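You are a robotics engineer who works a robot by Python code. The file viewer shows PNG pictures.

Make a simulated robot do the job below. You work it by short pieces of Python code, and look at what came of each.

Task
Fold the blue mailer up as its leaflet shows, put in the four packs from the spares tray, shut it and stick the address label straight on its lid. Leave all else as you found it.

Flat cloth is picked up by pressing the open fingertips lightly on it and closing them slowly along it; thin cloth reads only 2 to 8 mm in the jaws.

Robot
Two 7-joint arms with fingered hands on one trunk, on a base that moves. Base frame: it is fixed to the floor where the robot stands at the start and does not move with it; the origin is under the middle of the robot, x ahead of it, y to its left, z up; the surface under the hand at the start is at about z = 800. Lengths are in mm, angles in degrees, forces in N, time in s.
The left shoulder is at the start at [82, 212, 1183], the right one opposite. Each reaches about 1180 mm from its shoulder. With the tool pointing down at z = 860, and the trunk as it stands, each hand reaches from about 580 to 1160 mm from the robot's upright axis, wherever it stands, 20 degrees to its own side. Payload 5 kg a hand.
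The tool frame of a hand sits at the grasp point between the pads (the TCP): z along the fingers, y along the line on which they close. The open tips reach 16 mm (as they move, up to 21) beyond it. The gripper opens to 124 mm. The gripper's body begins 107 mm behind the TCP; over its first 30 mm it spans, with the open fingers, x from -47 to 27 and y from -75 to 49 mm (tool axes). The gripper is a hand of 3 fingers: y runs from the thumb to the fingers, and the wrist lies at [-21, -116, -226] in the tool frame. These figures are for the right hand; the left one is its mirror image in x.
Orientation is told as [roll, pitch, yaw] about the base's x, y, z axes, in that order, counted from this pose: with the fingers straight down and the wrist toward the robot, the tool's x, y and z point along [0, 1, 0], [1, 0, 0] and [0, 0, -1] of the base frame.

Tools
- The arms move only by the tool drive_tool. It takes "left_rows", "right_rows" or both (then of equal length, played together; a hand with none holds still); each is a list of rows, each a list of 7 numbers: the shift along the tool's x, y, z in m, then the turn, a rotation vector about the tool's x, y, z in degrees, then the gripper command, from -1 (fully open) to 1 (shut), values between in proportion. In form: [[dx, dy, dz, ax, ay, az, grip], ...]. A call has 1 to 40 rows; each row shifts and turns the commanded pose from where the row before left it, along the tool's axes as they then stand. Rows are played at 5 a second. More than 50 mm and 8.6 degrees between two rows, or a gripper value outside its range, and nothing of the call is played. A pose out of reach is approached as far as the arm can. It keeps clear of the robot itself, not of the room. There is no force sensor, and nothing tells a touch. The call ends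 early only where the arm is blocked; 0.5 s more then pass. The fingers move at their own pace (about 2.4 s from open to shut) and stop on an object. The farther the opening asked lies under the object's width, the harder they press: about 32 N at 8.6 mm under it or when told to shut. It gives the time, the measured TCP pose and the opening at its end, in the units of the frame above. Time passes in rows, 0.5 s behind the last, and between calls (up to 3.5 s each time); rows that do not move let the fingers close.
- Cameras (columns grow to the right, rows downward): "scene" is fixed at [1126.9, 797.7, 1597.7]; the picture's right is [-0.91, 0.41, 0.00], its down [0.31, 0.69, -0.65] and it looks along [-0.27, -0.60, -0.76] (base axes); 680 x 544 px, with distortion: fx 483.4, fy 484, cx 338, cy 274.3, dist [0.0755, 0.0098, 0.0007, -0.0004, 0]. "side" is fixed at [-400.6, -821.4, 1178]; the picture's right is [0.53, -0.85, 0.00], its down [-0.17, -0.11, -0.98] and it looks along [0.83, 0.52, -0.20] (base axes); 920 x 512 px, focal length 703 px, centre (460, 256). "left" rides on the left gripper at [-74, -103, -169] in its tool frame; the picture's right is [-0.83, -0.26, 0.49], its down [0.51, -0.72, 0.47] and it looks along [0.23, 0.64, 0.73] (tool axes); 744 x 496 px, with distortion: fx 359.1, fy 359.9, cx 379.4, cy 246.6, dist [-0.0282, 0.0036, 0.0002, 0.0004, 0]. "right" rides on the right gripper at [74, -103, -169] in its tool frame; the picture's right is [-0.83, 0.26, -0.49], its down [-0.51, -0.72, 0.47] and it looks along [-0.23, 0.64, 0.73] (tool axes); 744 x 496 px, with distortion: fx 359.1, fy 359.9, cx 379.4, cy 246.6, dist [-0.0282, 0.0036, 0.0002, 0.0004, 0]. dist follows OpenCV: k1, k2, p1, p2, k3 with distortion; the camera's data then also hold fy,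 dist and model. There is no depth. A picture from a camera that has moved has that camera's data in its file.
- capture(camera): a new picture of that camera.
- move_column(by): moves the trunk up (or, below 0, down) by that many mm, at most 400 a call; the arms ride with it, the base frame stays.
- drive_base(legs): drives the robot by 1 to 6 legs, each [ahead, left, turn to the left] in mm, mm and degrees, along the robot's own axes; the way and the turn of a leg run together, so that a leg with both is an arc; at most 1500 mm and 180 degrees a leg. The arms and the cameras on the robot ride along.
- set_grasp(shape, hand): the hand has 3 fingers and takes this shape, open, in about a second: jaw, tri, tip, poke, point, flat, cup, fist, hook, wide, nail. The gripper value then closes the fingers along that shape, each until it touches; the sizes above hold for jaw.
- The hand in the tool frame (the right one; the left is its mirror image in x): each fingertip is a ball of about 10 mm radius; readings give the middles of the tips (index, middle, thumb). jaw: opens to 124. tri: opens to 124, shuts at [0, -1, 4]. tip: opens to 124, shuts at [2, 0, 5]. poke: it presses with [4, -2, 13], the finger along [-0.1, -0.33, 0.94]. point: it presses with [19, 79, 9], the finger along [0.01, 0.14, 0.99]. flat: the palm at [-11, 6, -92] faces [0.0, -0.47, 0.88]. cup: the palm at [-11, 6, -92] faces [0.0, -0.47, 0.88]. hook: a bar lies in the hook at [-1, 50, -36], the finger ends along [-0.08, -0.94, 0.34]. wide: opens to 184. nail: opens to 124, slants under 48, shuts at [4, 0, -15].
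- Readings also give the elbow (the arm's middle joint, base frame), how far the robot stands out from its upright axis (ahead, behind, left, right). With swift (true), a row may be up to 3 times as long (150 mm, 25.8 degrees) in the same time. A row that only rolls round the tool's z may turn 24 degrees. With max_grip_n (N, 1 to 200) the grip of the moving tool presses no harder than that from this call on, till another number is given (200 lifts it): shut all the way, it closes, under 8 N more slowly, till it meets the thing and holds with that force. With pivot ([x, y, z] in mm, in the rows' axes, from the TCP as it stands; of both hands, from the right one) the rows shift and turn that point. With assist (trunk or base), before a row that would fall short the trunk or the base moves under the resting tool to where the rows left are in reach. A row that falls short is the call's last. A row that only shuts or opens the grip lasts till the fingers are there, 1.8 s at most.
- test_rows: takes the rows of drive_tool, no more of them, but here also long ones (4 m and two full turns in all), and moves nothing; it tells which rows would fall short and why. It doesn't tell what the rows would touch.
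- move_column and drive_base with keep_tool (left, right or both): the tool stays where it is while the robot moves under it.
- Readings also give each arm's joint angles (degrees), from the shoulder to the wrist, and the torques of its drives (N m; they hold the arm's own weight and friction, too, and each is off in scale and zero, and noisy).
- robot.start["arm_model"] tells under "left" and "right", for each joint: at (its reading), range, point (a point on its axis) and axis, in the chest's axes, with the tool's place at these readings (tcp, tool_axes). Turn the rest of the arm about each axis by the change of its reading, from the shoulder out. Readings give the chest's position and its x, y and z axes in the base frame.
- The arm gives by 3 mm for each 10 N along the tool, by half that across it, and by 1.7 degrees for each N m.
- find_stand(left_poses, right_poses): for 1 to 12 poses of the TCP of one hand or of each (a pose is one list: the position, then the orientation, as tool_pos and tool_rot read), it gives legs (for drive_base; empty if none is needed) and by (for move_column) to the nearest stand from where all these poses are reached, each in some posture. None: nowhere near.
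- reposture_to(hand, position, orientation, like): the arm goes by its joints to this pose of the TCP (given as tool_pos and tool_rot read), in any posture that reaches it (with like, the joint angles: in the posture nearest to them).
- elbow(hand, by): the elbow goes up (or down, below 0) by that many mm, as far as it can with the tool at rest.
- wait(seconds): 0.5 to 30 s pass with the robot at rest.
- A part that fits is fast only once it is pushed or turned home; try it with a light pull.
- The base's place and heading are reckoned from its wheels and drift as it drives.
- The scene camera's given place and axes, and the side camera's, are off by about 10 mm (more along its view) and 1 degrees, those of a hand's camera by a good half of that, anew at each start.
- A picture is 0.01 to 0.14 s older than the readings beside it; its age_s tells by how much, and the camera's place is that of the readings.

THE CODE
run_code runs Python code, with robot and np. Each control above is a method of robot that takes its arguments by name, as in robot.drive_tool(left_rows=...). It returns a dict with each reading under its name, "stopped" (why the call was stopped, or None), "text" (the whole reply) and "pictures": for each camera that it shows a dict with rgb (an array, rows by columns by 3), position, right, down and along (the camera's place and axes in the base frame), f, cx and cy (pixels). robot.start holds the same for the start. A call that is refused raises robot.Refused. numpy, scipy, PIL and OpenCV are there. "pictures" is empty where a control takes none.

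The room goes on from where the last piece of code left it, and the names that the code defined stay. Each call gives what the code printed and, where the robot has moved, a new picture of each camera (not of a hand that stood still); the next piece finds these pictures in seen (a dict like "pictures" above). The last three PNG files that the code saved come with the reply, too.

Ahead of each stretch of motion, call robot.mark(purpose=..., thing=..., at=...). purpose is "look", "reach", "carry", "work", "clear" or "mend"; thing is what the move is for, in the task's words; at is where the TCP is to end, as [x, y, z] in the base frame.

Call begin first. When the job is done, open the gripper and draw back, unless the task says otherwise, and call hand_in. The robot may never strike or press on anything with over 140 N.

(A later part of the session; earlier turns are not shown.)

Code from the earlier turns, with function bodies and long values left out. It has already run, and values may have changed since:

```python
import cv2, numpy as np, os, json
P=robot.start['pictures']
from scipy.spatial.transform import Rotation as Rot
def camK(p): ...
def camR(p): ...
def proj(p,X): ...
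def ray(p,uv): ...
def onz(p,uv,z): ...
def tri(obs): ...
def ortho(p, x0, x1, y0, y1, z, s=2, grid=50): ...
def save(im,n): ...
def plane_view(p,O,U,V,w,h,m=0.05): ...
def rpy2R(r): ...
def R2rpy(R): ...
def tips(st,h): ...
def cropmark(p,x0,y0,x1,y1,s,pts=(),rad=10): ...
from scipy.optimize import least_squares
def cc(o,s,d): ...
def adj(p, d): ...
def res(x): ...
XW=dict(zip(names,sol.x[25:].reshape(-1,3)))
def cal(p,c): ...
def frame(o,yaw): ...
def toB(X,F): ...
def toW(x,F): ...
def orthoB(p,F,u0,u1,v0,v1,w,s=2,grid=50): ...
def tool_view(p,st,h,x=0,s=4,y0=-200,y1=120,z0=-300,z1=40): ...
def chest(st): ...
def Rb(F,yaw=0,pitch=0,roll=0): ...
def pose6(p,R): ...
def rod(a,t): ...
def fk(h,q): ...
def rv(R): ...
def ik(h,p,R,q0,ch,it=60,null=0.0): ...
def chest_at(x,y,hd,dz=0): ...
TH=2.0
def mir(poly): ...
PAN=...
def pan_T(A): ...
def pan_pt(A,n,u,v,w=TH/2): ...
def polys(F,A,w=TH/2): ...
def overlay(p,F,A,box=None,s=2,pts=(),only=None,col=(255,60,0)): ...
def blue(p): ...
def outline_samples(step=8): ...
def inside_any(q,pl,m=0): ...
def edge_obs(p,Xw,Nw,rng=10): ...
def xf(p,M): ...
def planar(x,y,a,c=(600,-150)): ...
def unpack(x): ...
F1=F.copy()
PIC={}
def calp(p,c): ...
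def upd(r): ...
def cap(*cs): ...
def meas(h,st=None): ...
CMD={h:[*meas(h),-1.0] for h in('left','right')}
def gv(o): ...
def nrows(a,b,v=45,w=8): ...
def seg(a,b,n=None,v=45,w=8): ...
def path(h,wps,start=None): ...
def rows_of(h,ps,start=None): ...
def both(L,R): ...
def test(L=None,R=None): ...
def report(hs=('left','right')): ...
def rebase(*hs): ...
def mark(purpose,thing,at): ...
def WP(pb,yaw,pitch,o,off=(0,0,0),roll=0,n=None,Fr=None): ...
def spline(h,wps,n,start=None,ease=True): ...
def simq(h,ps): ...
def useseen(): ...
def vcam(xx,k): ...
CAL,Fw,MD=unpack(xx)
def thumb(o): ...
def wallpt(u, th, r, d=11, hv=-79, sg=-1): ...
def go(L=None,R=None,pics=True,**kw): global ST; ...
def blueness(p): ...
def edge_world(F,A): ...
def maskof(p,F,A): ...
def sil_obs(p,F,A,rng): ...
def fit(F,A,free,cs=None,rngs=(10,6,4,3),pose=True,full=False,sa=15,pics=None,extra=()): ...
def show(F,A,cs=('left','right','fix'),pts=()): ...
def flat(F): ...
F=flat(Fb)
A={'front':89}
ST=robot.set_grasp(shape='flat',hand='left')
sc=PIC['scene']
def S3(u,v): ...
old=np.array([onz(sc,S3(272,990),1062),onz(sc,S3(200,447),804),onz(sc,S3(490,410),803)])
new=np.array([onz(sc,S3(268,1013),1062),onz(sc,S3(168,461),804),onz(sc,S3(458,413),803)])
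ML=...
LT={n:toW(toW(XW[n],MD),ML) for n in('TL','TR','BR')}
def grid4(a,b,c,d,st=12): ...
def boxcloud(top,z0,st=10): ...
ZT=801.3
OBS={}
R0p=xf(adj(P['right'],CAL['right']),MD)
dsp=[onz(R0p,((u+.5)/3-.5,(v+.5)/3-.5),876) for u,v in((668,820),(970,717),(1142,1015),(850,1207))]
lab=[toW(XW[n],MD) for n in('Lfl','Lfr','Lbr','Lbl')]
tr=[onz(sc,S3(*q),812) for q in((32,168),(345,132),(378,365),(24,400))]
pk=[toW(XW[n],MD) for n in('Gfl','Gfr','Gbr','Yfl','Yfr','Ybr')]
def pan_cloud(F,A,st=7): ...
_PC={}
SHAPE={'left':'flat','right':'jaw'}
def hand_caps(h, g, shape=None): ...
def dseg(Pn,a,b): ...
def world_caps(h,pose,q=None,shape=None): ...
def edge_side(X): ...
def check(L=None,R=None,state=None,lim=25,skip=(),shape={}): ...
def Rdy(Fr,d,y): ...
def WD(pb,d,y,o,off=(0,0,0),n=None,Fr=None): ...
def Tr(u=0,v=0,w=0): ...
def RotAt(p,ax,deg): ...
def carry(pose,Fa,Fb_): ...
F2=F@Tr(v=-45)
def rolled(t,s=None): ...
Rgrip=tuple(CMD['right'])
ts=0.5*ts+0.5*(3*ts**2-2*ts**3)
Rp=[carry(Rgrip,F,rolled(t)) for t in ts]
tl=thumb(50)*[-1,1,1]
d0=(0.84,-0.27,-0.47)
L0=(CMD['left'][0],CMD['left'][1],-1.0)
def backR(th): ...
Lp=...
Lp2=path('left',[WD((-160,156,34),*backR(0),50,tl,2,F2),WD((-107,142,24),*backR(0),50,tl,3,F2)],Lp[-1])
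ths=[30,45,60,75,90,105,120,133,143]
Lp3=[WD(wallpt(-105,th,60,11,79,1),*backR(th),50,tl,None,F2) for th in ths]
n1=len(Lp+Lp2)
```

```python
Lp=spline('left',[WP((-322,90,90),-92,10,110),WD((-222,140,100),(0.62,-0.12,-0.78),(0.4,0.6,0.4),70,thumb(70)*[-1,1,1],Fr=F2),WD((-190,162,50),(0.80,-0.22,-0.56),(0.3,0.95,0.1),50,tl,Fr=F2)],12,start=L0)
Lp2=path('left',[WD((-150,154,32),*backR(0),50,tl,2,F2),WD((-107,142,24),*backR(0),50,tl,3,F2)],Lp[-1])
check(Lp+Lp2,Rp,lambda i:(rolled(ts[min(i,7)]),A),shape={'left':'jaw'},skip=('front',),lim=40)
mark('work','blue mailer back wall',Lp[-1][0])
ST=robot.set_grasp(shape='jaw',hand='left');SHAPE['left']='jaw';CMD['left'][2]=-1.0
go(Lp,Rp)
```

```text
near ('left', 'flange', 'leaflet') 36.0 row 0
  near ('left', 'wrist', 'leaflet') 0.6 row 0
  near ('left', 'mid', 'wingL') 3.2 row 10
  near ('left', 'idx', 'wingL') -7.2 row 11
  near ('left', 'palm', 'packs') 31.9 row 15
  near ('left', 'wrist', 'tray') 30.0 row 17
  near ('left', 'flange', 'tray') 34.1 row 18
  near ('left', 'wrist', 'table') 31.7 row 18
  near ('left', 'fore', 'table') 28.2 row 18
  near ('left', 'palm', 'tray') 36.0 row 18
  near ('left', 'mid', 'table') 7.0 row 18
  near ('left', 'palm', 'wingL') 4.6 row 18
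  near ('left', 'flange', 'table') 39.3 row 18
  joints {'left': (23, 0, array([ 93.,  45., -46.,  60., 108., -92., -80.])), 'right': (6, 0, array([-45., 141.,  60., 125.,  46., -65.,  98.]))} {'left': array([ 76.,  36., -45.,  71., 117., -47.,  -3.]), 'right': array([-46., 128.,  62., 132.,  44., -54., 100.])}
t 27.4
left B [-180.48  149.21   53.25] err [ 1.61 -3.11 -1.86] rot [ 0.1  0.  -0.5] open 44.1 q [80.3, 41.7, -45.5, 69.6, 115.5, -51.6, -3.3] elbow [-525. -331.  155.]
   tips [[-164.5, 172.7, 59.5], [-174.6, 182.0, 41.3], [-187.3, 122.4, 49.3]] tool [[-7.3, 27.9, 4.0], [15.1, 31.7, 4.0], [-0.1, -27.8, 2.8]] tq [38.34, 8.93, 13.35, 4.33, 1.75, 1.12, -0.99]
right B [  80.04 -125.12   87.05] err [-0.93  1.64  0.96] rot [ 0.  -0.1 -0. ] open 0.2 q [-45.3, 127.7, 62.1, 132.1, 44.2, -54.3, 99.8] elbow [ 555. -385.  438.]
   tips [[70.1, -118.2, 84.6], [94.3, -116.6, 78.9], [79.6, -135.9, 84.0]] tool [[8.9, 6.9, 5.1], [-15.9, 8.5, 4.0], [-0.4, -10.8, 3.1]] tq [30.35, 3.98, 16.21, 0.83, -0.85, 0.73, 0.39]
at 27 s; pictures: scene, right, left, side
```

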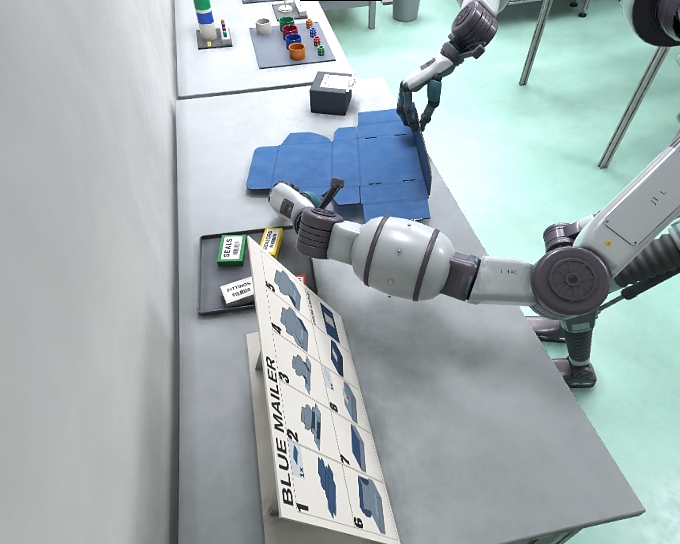

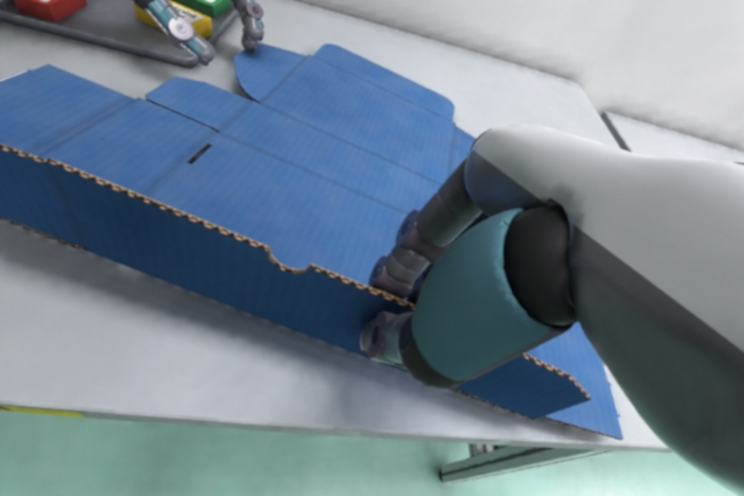

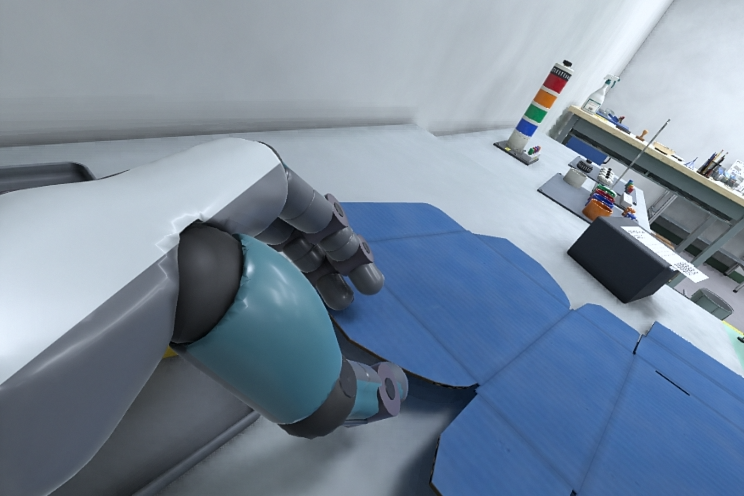

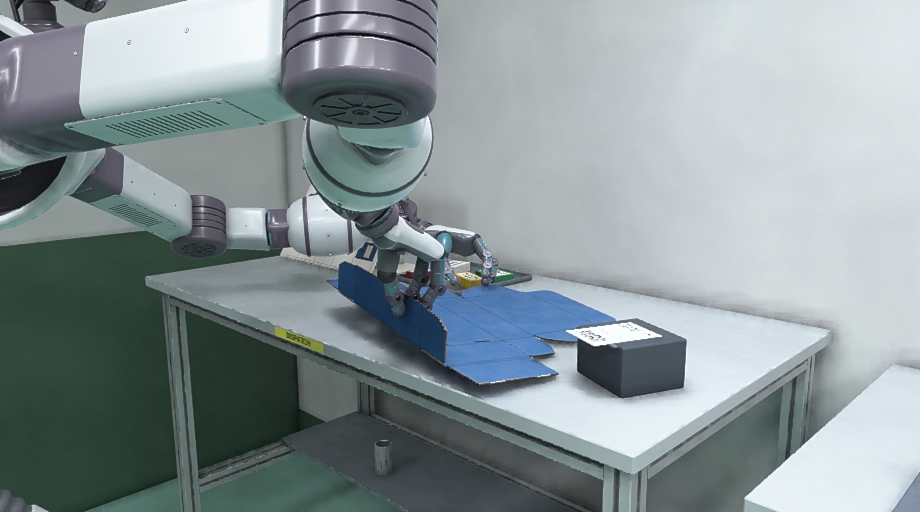

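```python
useseen()
def clickfit(F,A,free,clicks,full=True,sa=20):
    def st(x):
        M=np.eye(4);M[:3,:3]=Rot.from_rotvec(np.radians(x[3:6])).as_matrix();M[:3,3]=x[:3]
        B=dict(A);B.update({n:A.get(n,0)+x[6+i] for i,n in enumerate(free)});return F@M,B
    s0=np.array([40,40,40,20,20,20] if full else [40,40,.01,.01,.01,20])
    def r(x):
        Fx,B=st(x);return np.concatenate([x[:6]/s0,x[6:]/sa]+[(proj(PIC[c],toW(pan_pt(B,n,u,v),Fx))-uv)/1.5 for c,n,u,v,uv in clicks])
    x=least_squares(r,np.zeros(6+len(free)),loss='soft_l1').x
    Fx,B=st(x);print('click',x[:6],{n:round(B[n],1) for n in free},np.round(np.abs(r(x)[len(x):]*1.5).reshape(-1,2).max(1),1));return Fx,B
cl=[('left','wingL',-175.5,219,(327,310)),('left','lid',-111.5,152,(477,386)),('left','earBL',-169,145,(440,434)),('left','earBL',-194,133,(432,483)),('left','lid',111.5,152,(570,310)),('left','earBR',169,145,(585,304)),('left','base',122,79,(636,354)),
('right','earBL',-194,133,(174,77)),('right','wingL',-175.5,219,(235,57)),('right','innerL',-273.5,72.5,(49,65)),('right','lid',-111.5,152,(260,102)),('right','base',-121,79,(220,131)),('right','innerR',273.5,-72.5,(622,438)),('right','earFR',194,-133,(591,399)),('right','front',0,-142,(292,270)),('right','lid',-111.5,306,(308,56)),
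('side','innerR',273.5,-72.5,(478,384)),('side','innerR',273.5,72.5,(557,374)),('side','earBR',194,133,(555,352)),('side','innerL',-273.5,-72.5,(328,282)),('side','earFR',194,-133,(447,332)),
('scene','innerL',-273.5,-72.5,(429,217)),('scene','wingR',175.5,276,(291,133)),('scene','innerR',273.5,72.5,(358,112)),('scene','lid',-111.5,306,(272,187))]
fr=['front','back','lid','tuck','sideR','sideL','wingL','earBL']
Fb,B=clickfit(rolled(0.7,1),A,fr,cl,sa=8)
Fb,B=fit(Fb,B,fr,full=True,sa=5,rngs=(6,4,3))
print(toB(Fb[:3,3],F2),np.degrees(rv(F2[:3,:3].T@Fb[:3,:3])))
for n,u,v in(('wingL',-175.5,219),('wingL',-175.5,276),('lid',-111.5,152),('earBL',-194,133),('earBL',-169,145),('base',-122,79),('base',-122,-79),('base',122,-79),('base',122,79),('earFR',194,-81),('earFL',-194,-81),('innerR',273,0),('innerL',-273,72),('tuck',-100,374),('tuck',100,374)):
    print(n,u,v,toB(toW(pan_pt(B,n,u,v),Fb),F2))
print(toB(tips(ST,'left'),F2))
show(Fb,B)
```

```text
click [ 6.78 -6.96  0.09 -6.45 -5.98  2.46] {'front': np.float64(82.8), 'back': np.float64(-1.5), 'lid': np.float64(5.2), 'tuck': np.float64(-0.0), 'sideR': np.float64(0.9), 'sideL': np.float64(-1.1), 'wingL': np.float64(2.2), 'earBL': np.float64(-1.9)} [27.6  3.8  1.8  2.1  1.2  1.   2.1  4.2  1.   0.7  4.1  2.7  1.3  1.3  6.3  1.2  2.1  2.1  1.2  3.4  2.6  0.9  1.   0.7  2.2]
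fit shift [-0.29 -1.57 -4.31 -0.02 -0.41  0.18] {'front': (np.float64(86.0), 34), 'back': (np.float64(4.2), 0), 'lid': (np.float64(-1.1), 9), 'tuck': (np.float64(-1.3), 111), 'sideR': (np.float64(2.0), 2), 'sideL': (np.float64(2.8), 11), 'wingL': (np.float64(-0.2), 23), 'earBL': (np.float64(3.0), 16)} n [131, 105, 72, 74] mad 0.56
[ 9.83 -9.01 32.77] [-6.17  4.81  3.28]
wingL -175.5 219 [-177.45  199.94   34.52]
wingL -175.5 276 [-180.7   256.76   31.54]
lid -111.5 152 [-109.93  136.51   32.74]
earBL -194 133 [-190.51  113.37   44.44]
earBL -169 145 [-166.45  126.61   40.58]
base -122 79 [-116.32   63.11   36.05]
base -122 -79 [-106.6   -93.72   52.63]
base 122 -79 [136.14 -80.91  31.48]
base 122 79 [126.42  75.91  14.9 ]
earFR 194 -81 [207.94 -77.05  27.23]
earFL -194 -81 [-178.06  -97.41   60.86]
innerR 273 0 [281.84   5.99  15.27]
innerL -273 72 [-265.33   49.07   57.26]
tuck -100 374 [-111.3   358.34   18.54]
tuck 100 374 [ 87.67 368.83   1.2 ]
[[-164.46  217.72   59.46]
 [-174.58  226.95   41.34]
 [-187.29  167.4    49.35]]
at 27 s; pictures: a.png, b.png, c.png
```

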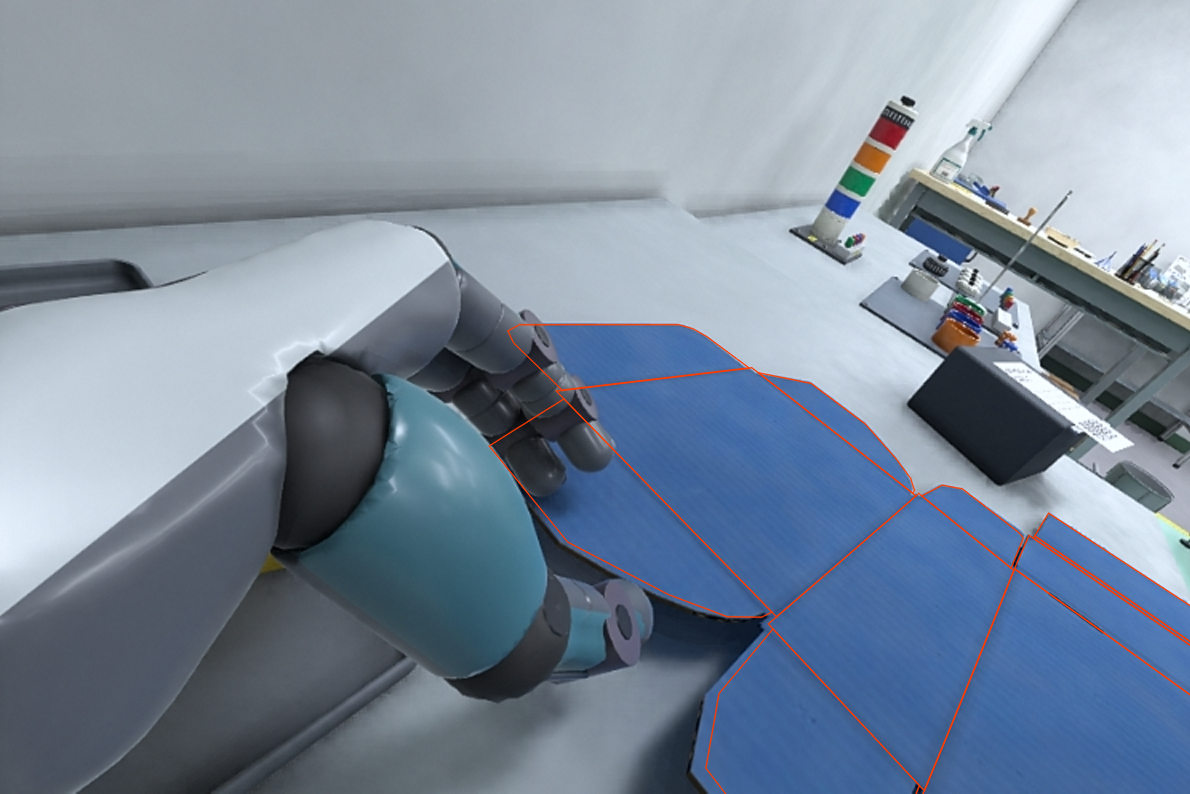

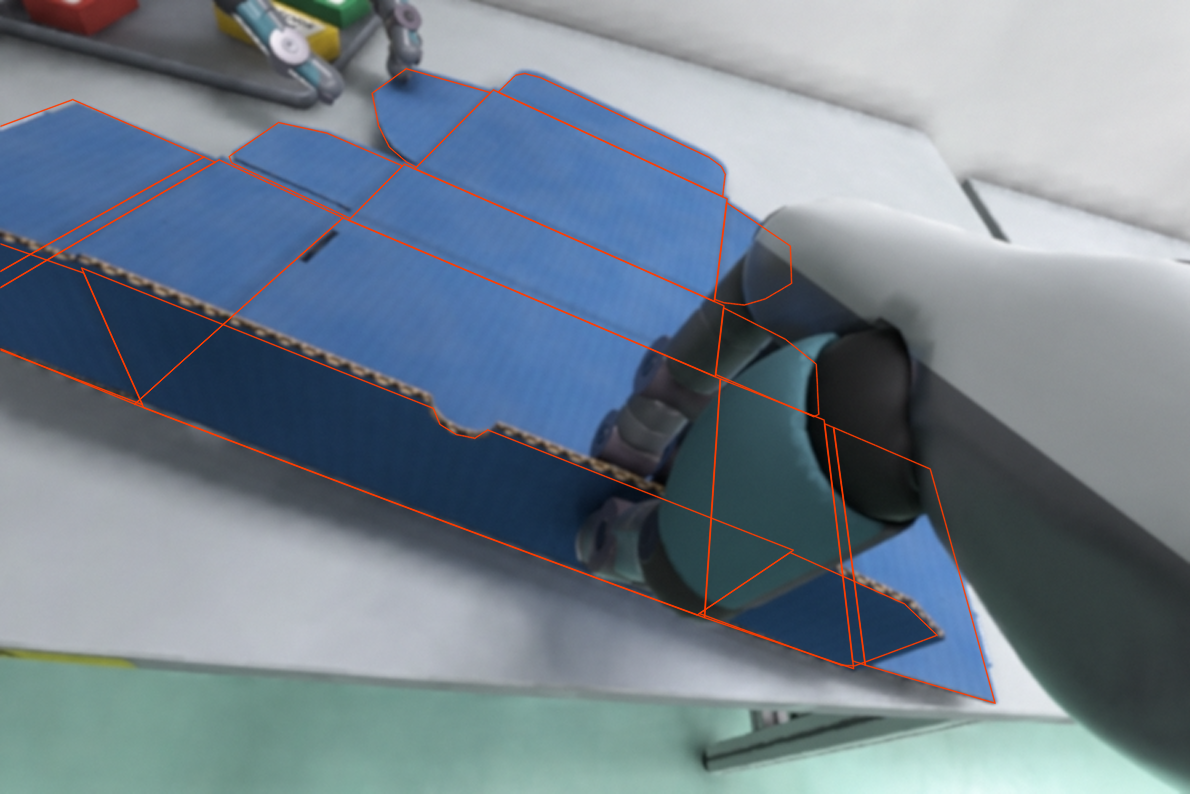

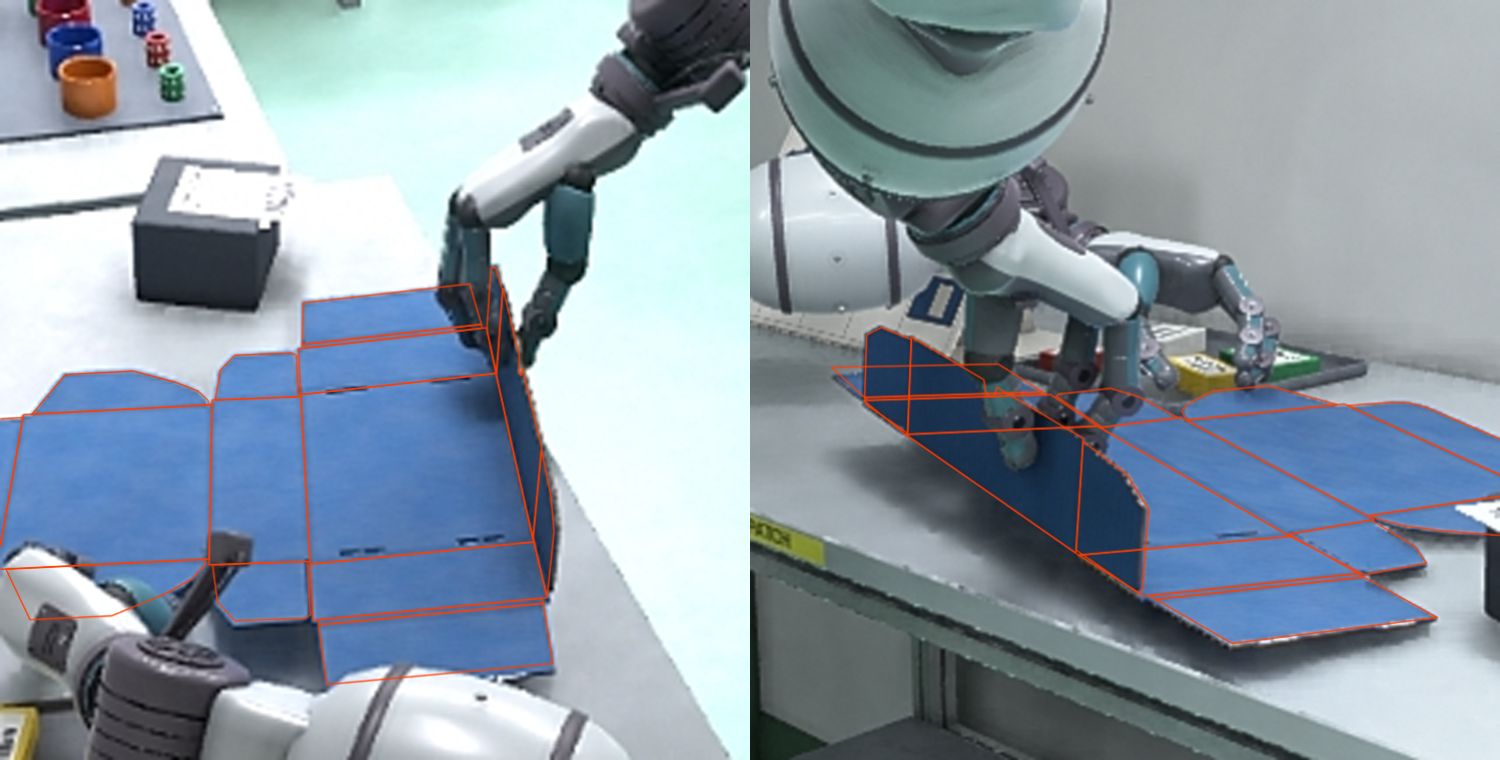

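```python
Rg=tuple(CMD['right']);piv=toB(Rg[0],F2)
Lp=path('left',[WD((-221,160,54),(0.80,-0.22,-0.56),(0.3,0.95,0.1),50,tl,2,F2),WD((-219,158,26),(0.80,-0.22,-0.55),(0.3,0.95,0.12),50,tl,5,F2)])
Mv=lambda t:F2@Tr(-6*t,0,6*t)@RotAt(piv,(0,1,0),11*t)
tt=[0,0,.15,.4,.65,.88,1]
Rp=[carry(Rg,F2,Mv(t)) for t in tt]
check(Lp,Rp,lambda i:(Mv(tt[i])@np.linalg.inv(F2)@Fb,B),skip=('front',),lim=30)
mark('mend','blue mailer back wall',Lp[-1][0])
go(Lp,Rp,max_grip_n=25)
```

```text
near ('left', 'mid', 'wingL') 7.1 row 0
  near ('left', 'idx', 'wingL') -0.7 row 3
  near ('left', 'wrist', 'leaflet') 2.9 row 6
  near ('left', 'mid', 'packs') 19.4 row 6
  near ('left', 'mid', 'tray') 22.3 row 6
  near ('left', 'thb', 'tray') 29.6 row 6
  joints {'left': (46, 6, array([ 78.,  42., -43.,  66., 118., -54.,  -9.])), 'right': (12, 4, array([-48., 124.,  63., 132.,  43., -48., 101.]))} {'left': array([ 78.,  42., -43.,  66., 118., -54.,  -9.]), 'right': array([-49., 123.,  64., 132.,  42., -44., 102.])}
t 29.4
left B [-208.35  145.42   32.15] err [ 2.47 -2.77  0.55] rot [ 0.2  0.2 -0.3] open 50.6 q [78.4, 41.9, -43.8, 66.4, 118.4, -53.7, -9.3] elbow [-528. -341.  149.]
   tips [[-189.1, 173.4, 39.4], [-201.1, 181.0, 18.9], [-218.1, 110.7, 26.7]] tool [[-8.1, 33.4, 5.1], [16.8, 34.4, 5.2], [0.1, -36.4, 3.0]] tq [36.83, 9.35, 12.63, 3.71, 1.7, 0.86, -1.03]
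right B [  74.23 -125.26   92.85] err [-0.74  1.5   0.76] rot [-0.1 -0.   0.3] open 0.2 q [-49.3, 122.5, 64.5, 131.6, 42.4, -44.0, 101.6] elbow [ 580. -415.  415.]
   tips [[64.8, -121.6, 92.3], [87.0, -116.9, 82.0], [75.4, -136.3, 88.3]] tool [[8.2, 3.7, 4.7], [-16.3, 8.3, 3.9], [-3.1, -11.0, 3.6]] tq [28.75, 2.75, 16.39, 2.19, -0.57, 1.07, 0.44]
at 29 s; pictures: scene, right, left, side
```

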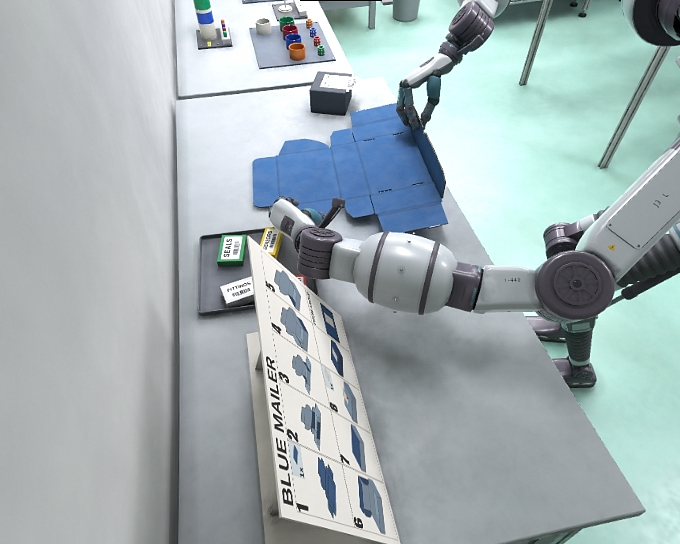

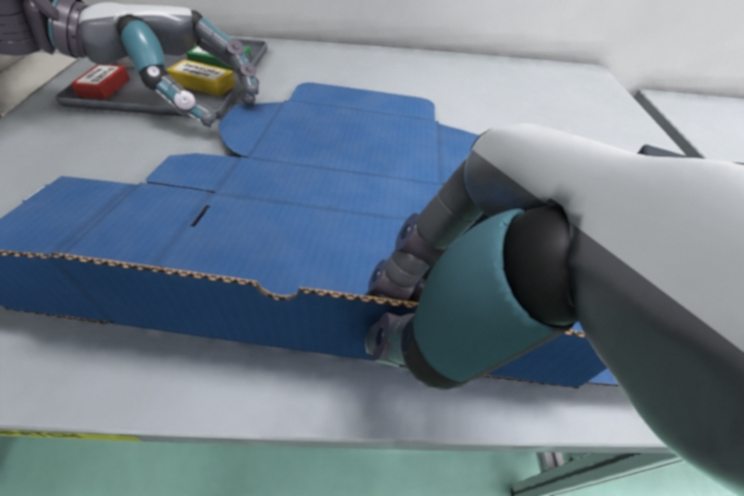

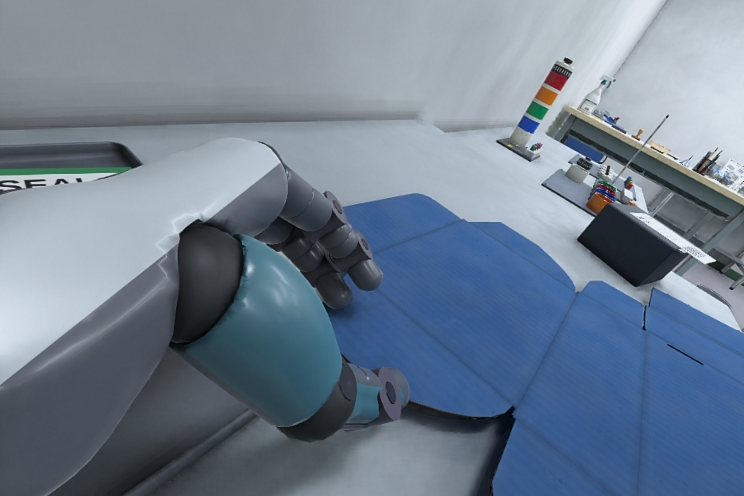

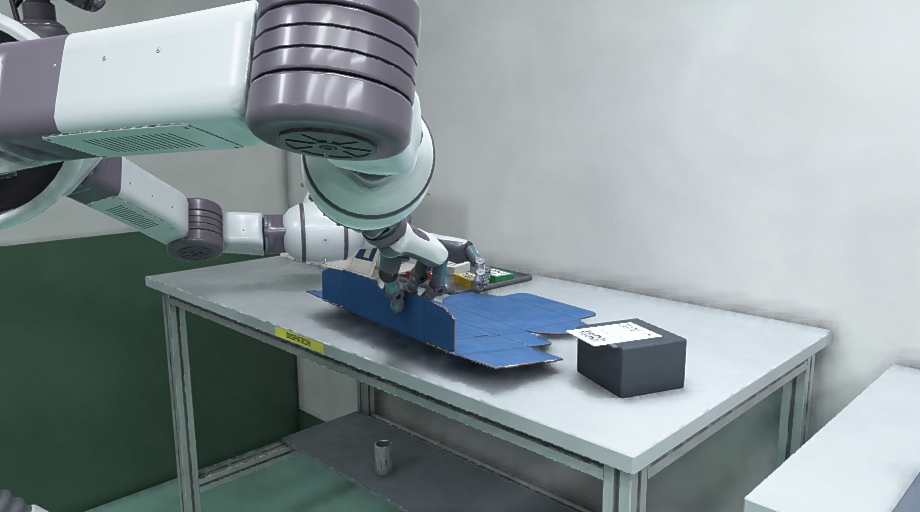

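```python
useseen()
cl=[('left','lid',-111.5,152,(513,409)),('left','lid',111.5,152,(577,291)),('left','earBR',169,145,(591,281)),('left','base',122,79,(645,330)),('left','lid',111.5,306,(466,220)),
('right','earBL',-194,133,(172,156)),('right','innerL',-273.5,72.5,(62,177)),('right','lid',-111.5,152,(243,157)),('right','base',-121,79,(215,192)),('right','front',0,-142,(279,297)),('right','lid',-111.5,306,(289,101)),('right','lid',111.5,306,(438,123)),('right','earFR',194,-83,(578,388)),
('side','innerR',273.5,-72.5,(496,368)),('side','innerR',273.5,72.5,(562,358)),('side','earBR',194,133,(550,343)),('side','innerL',-273.5,-72.5,(306,292)),('side','earFR',194,-133,(454,318)),('side','wingR',175.5,276,(596,316)),
('scene','innerL',-273.5,-72.5,(448,225)),('scene','innerL',-273.5,72.5,(384,231)),('scene','wingR',175.5,276,(286,141)),('scene','innerR',273.5,72.5,(352,111)),('scene','lid',-111.5,306,(279,202))]
Fb,B=clickfit(Fb,A,fr,cl,sa=8)
Fb,B=fit(Fb,B,fr,full=True,sa=5,rngs=(6,4,3))
def keypts(Fb,B,Fr):
    print('pose',toB(Fb[:3,3],Fr),np.degrees(rv(Fr[:3,:3].T@Fb[:3,:3])))
    for n,u,v in(('wingL',-175.5,219),('wingL',-175.5,276),('lid',-111.5,152),('earBL',-194,133),('earBL',-169,145),('base',-122,79),('base',-122,-79),('base',122,-79),('base',122,79),('earFR',194,-81),('earFL',-194,-81),('innerR',273,0),('innerL',-273,72),('tuck',-100,374),('tuck',100,374)):
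        print(n,u,v,toB(toW(pan_pt(B,n,u,v),Fb),Fr))
keypts(Fb,B,F2)
print(toB(tips(ST,'left'),F2));print(toB(tips(ST,'right'),Fb))
show(Fb,B)
```

```text
click [-8.93 -7.56 -2.23 -1.16 -4.31  6.49] {'front': np.float64(85.0), 'back': np.float64(-1.1), 'lid': np.float64(5.2), 'tuck': np.float64(-0.0), 'sideR': np.float64(1.2), 'sideL': np.float64(0.0), 'wingL': np.float64(0.0), 'earBL': np.float64(2.3)} [ 4.2  2.1  0.5  1.7  2.4  1.9  0.4  6.2  1.8  0.5  2.6  0.7  1.7  2.   0.8  0.9  1.2  2.1 13.6  2.   3.4  0.5  1.8  2.6]
fit shift [ 0.46 -0.17 -1.26 -0.24  0.21  0.59] {'front': (np.float64(84.2), 27), 'back': (np.float64(2.0), 0), 'lid': (np.float64(1.5), 8), 'tuck': (np.float64(0.6), 105), 'sideR': (np.float64(1.6), 2), 'sideL': (np.float64(1.5), 10), 'wingL': (np.float64(-2.1), 14), 'earBL': (np.float64(2.1), 16)} n [116, 99, 65, 65] mad 0.51
pose [  1.71 -17.47  30.89] [-7.18  1.03 10.61]
wingL -175.5 219 [-211.14  164.72   14.51]
wingL -175.5 276 [-221.63  220.63   11.  ]
lid -111.5 152 [-135.92  110.81   19.06]
earBL -194 133 [-213.41   77.42   25.87]
earBL -169 145 [-191.08   93.64   23.17]
base -122 79 [-132.78   37.43   25.79]
base -122 -79 [-103.59 -116.63   45.16]
base 122 -79 [136.2  -72.12  37.97]
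base 122 79 [107.02  81.95  18.6 ]
earFR 194 -81 [207.01 -58.93  37.85]
earFL -194 -81 [-174.3  -129.72   49.27]
innerR 273 0 [269.98  33.    28.11]
innerL -273 72 [-279.8     3.57   35.06]
tuck -100 374 [-165.44  330.73    5.71]
tuck 100 374 [ 31.11 367.22  -0.18]
[[-189.1   218.41   39.43]
 [-201.1   225.99   18.94]
 [-218.13  155.66   26.66]]
[[ 49.39 -76.84  53.92]
 [ 72.37 -75.13  44.4 ]
 [ 57.29 -92.61  48.09]]
at 29 s; pictures: a.png, b.png, c.png
```

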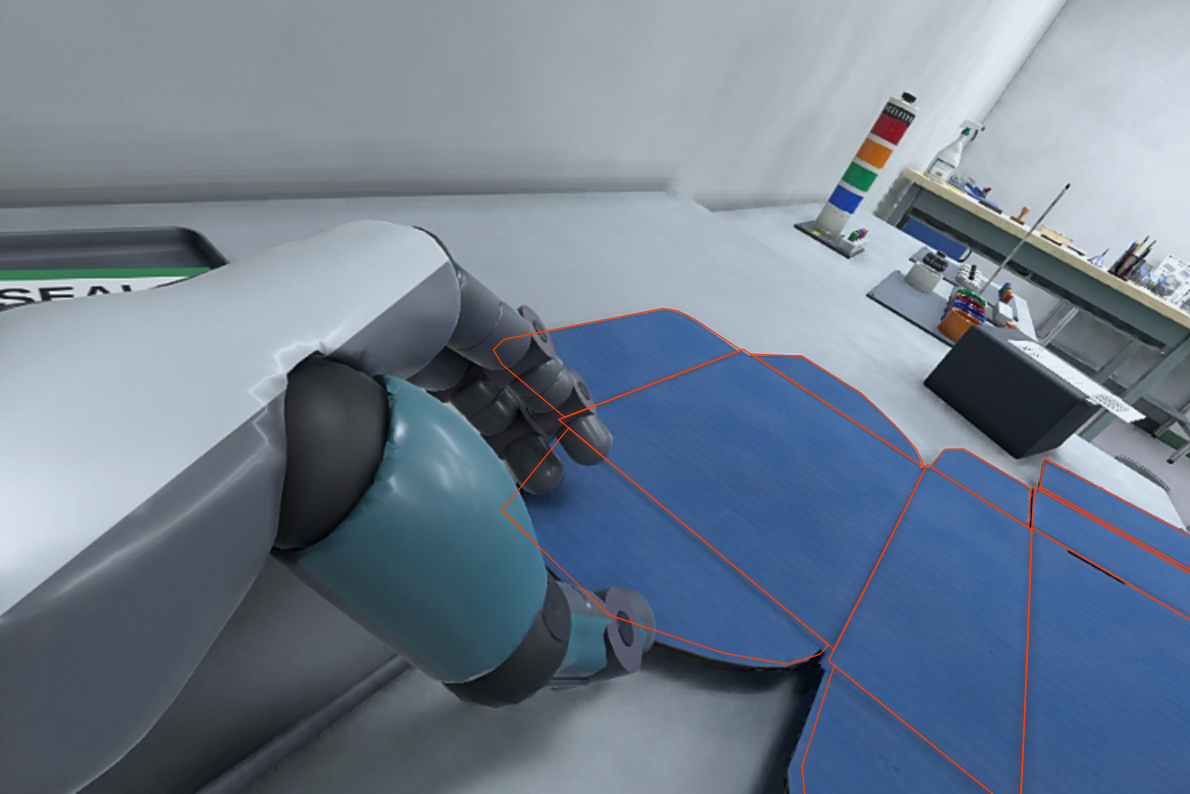

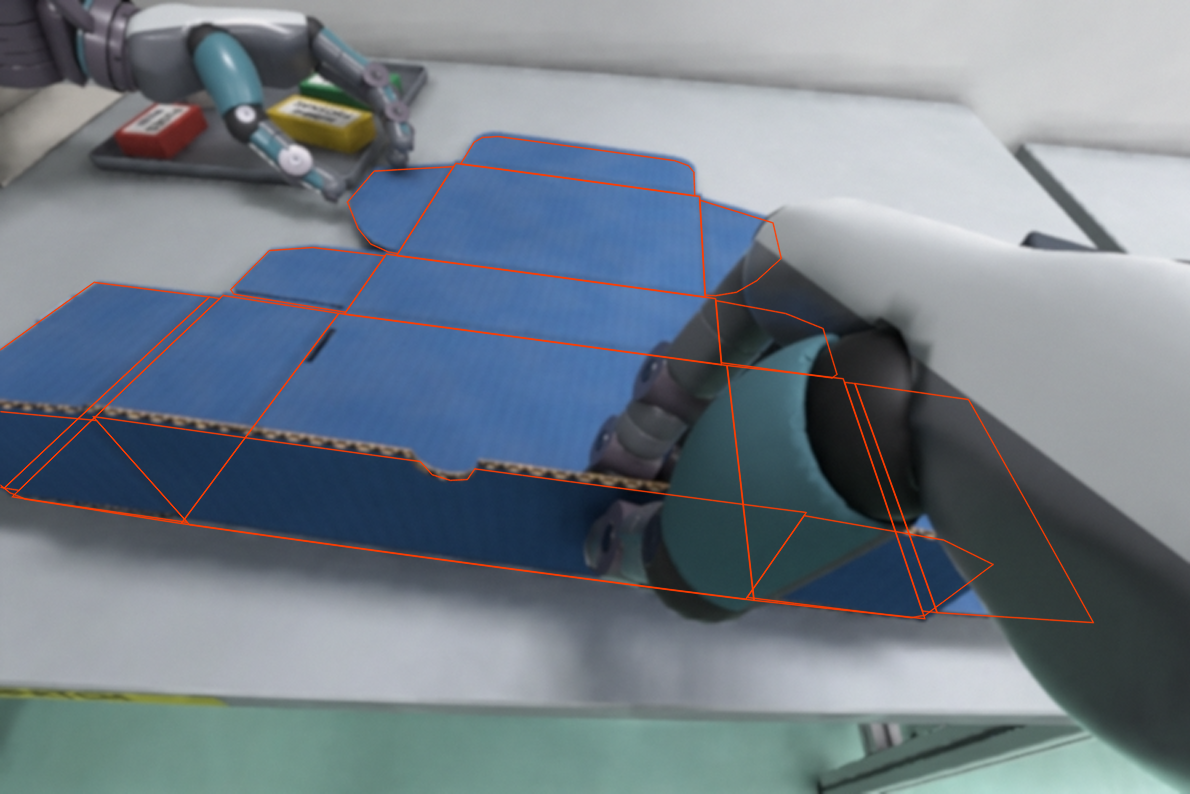

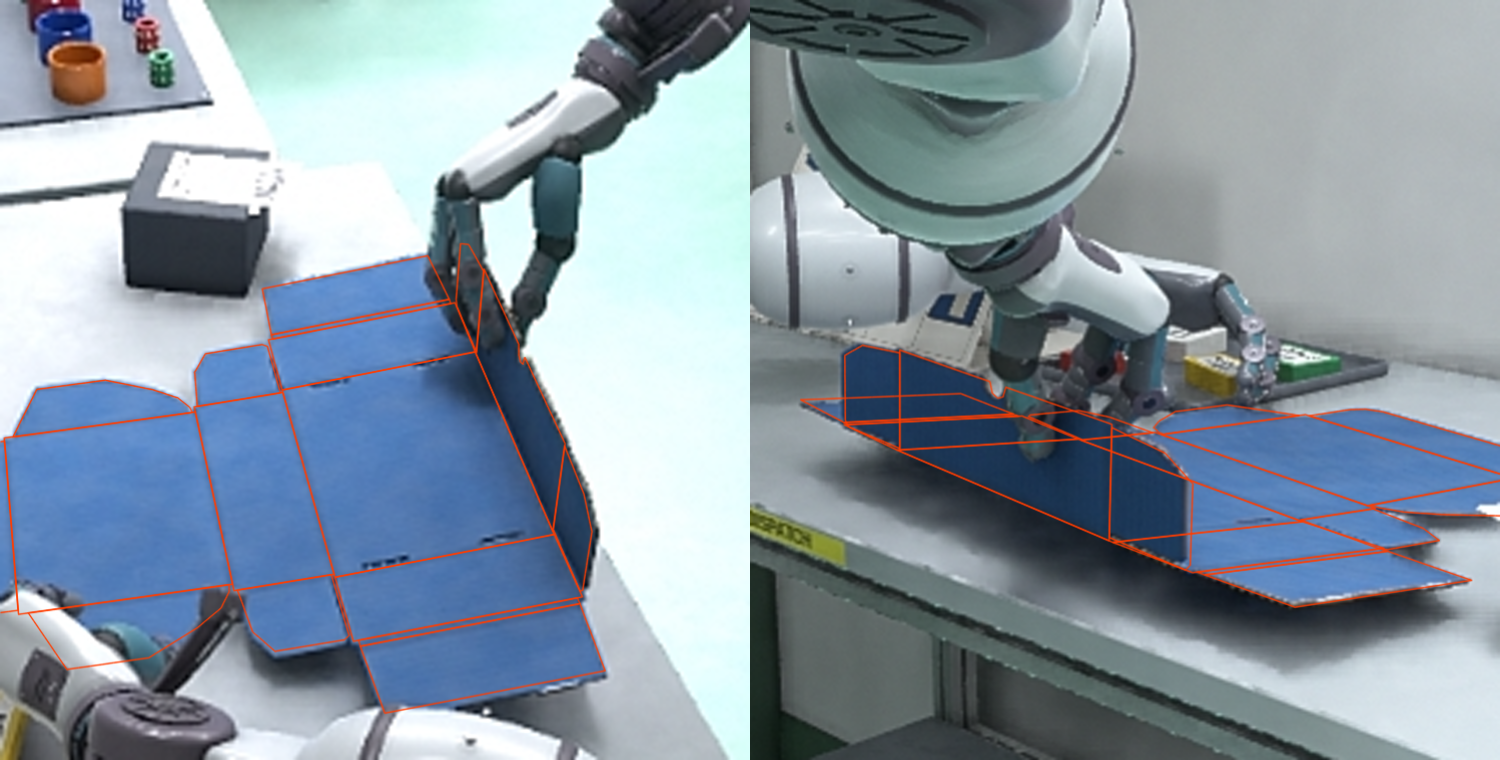

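```python
F3=F2@Tr(14,0,0)
def hang(phi): return F3@RotAt((0,374,0),(1,0,0),-phi)
def interpF(Fa,Fb_,t):
    D=np.linalg.inv(Fa)@Fb_;M=np.eye(4);M[:3,:3]=Rot.from_rotvec(rv(D[:3,:3])*t).as_matrix();M[:3,3]=D[:3,3]*t;return Fa@M
Rg=tuple(CMD['right']);Fg=Fb.copy()
tt=[0,0,.15,.4,.65,.88,1]
Fs=[interpF(Fg,hang(9),t) for t in tt]
Rp=[carry(Rg,Fg,f) for f in Fs]
Lp=path('left',[WD((-217,158,62),(0.80,-0.22,-0.55),(0.3,0.95,0.12),40,tl,2,F2)])
check(Lp,Rp,lambda i:(Fs[i],B),skip=('front',),lim=30)
R9=[carry(Rg,Fg,hang(p)) for p in(13,17,21,26)]
test(Lp,Rp+R9);simq('right',Rp+R9)
mark('mend','blue mailer back wall',Rp[-1][0])
go(Lp,Rp)
```

```text
near ('left', 'wrist', 'leaflet') 8.9 row 0
  joints {'left': (46, 0, array([ 79.,  43., -44.,  68., 118., -53.,  -7.])), 'right': (11, 4, array([-48., 124.,  66., 133.,  44., -52., 108.]))} {'left': array([ 80.,  43., -44.,  69., 118., -53.,  -5.]), 'right': array([-47., 126.,  67., 133.,  45., -56., 111.])}
11 rows: every row is in reach
left fingertips at the last pose, as now bent (base frame): [[849.0, -74.0, 877.0], [861.0, -68.0, 857.0], [807.0, -19.0, 864.0]]
right fingertips at the last pose, as now bent (base frame): [[530.0, -189.0, 1049.0], [516.0, -208.0, 1041.0], [511.0, -188.0, 1051.0]]
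right [-34. 132.  72. 115.  90. -61.  86.] 0 15 [ 528. -374.  517.]
t 31.3
left B [-205.52  146.91   69.65] err [ 3.3  -1.27  2.05] rot [ 0.1  0.2 -0.3] open 39.2 q [80.0, 43.2, -43.7, 69.4, 117.0, -53.9, -5.0] elbow [-534. -342.  159.]
   tips [[-187.5, 170.8, 76.0], [-199.2, 177.8, 57.3], [-213.3, 116.9, 64.3]] tool [[-7.9, 29.0, 5.5], [15.2, 29.8, 5.0], [0.3, -31.3, 3.5]] tq [38.52, 10.21, 13.47, 4.15, 1.94, 1.05, -0.91]
right B [  71.61 -113.07  122.95] err [-0.86  1.73 -1.08] rot [-0.1  0.1  0. ] open 0.2 q [-46.4, 125.9, 67.0, 132.8, 45.4, -56.0, 111.3] elbow [ 565. -391.  434.]
   tips [[67.6, -107.4, 120.4], [85.7, -107.6, 112.6], [71.8, -124.3, 118.8]] tool [[3.5, 4.9, 4.3], [-15.9, 8.3, 3.8], [-3.9, -10.9, 3.1]] tq [30.31, 3.71, 16.5, 0.03, -1.02, 0.63, 0.3]
at 31 s; pictures: scene, right, left, side
```

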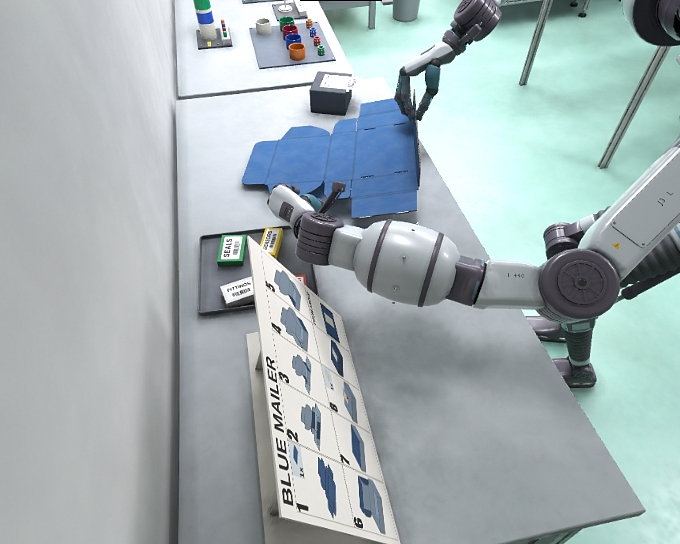

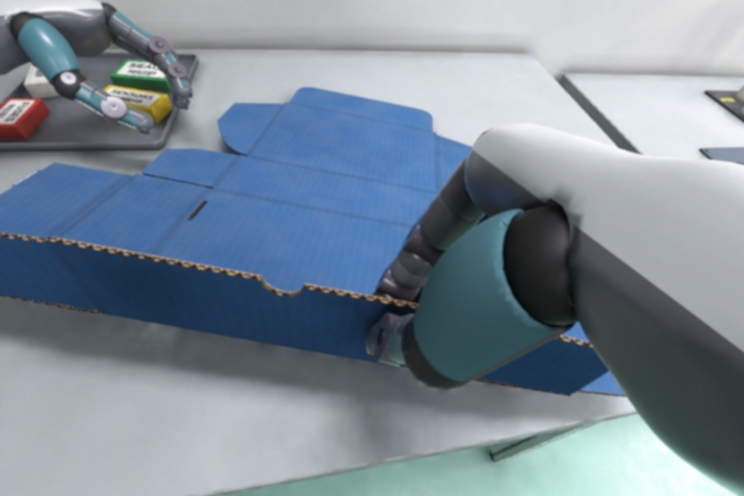

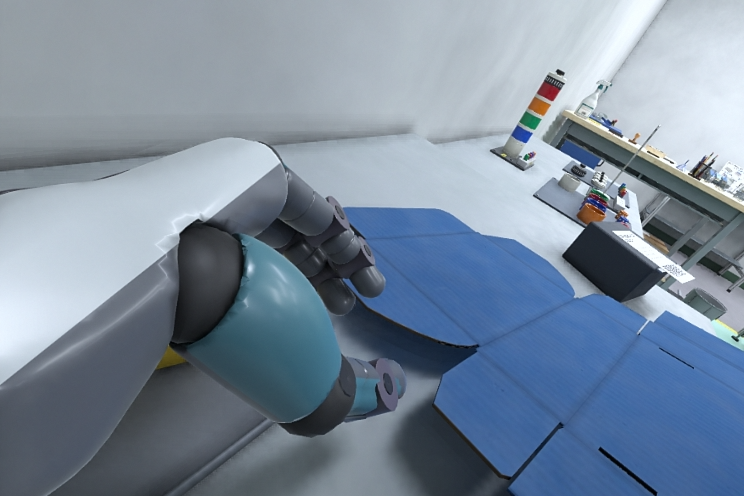

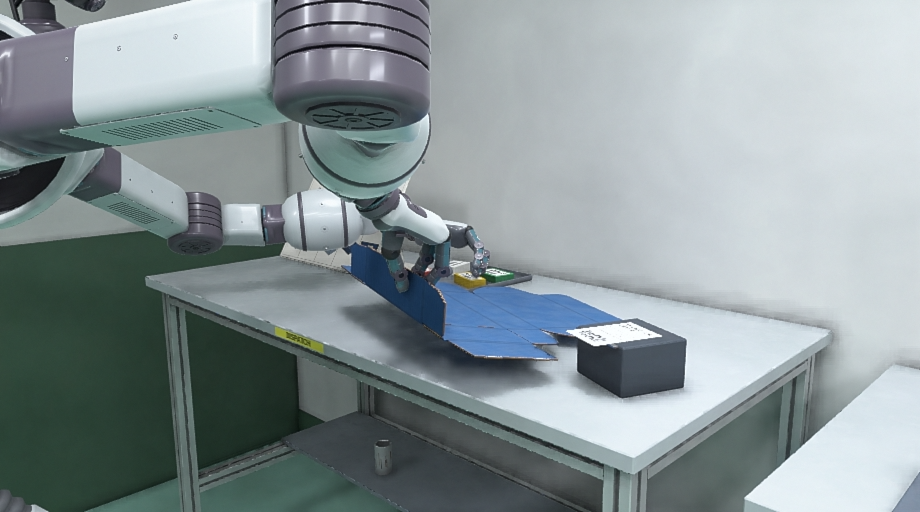

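```python
useseen()
Fb,B=fit(hang(9)@RotAt((57,-79,48),(0,1,0),1.5),B,fr,full=True,sa=5,rngs=(16,12,8,5,3))
keypts(Fb,B,F3)
show(Fb,B)
```

```text
fit shift [-0.71 -1.97  0.54 -2.88  2.31 -0.39] {'front': (np.float64(84.4), 38), 'back': (np.float64(3.9), 2), 'lid': (np.float64(0.1), 7), 'tuck': (np.float64(1.6), 109), 'sideR': (np.float64(1.3), 7), 'sideL': (np.float64(1.2), 19), 'wingL': (np.float64(-2.3), 28), 'earBL': (np.float64(0.0), 18)} n [132, 115, 68, 90] mad 0.46
pose [-1.93  2.98 60.86] [-11.88   3.78  -0.65]
wingL -175.5 219 [-175.49  221.94   34.84]
wingL -175.5 276 [-174.98  278.39   26.99]
lid -111.5 152 [-112.12  154.78   42.51]
earBL -194 133 [-194.61  137.46   50.48]
earBL -169 145 [-169.56  148.89   47.19]
base -122 79 [-123.25   82.69   53.39]
base -122 -79 [-123.94  -71.91   85.96]
base 122 -79 [119.51 -76.31  70.27]
base 122 79 [120.21  78.29  37.71]
earFR 194 -81 [191.48 -77.39  67.63]
earFL -194 -81 [-195.65  -70.4    92.57]
innerR 273 0 [270.71  -1.02  47.66]
innerL -273 72 [-273.69   79.23   67.73]
tuck -100 374 [-98.52 374.68  13.08]
tuck 100 374 [101.04 371.08   0.22]
at 31 s; pictures: a.png, b.png, c.png
```

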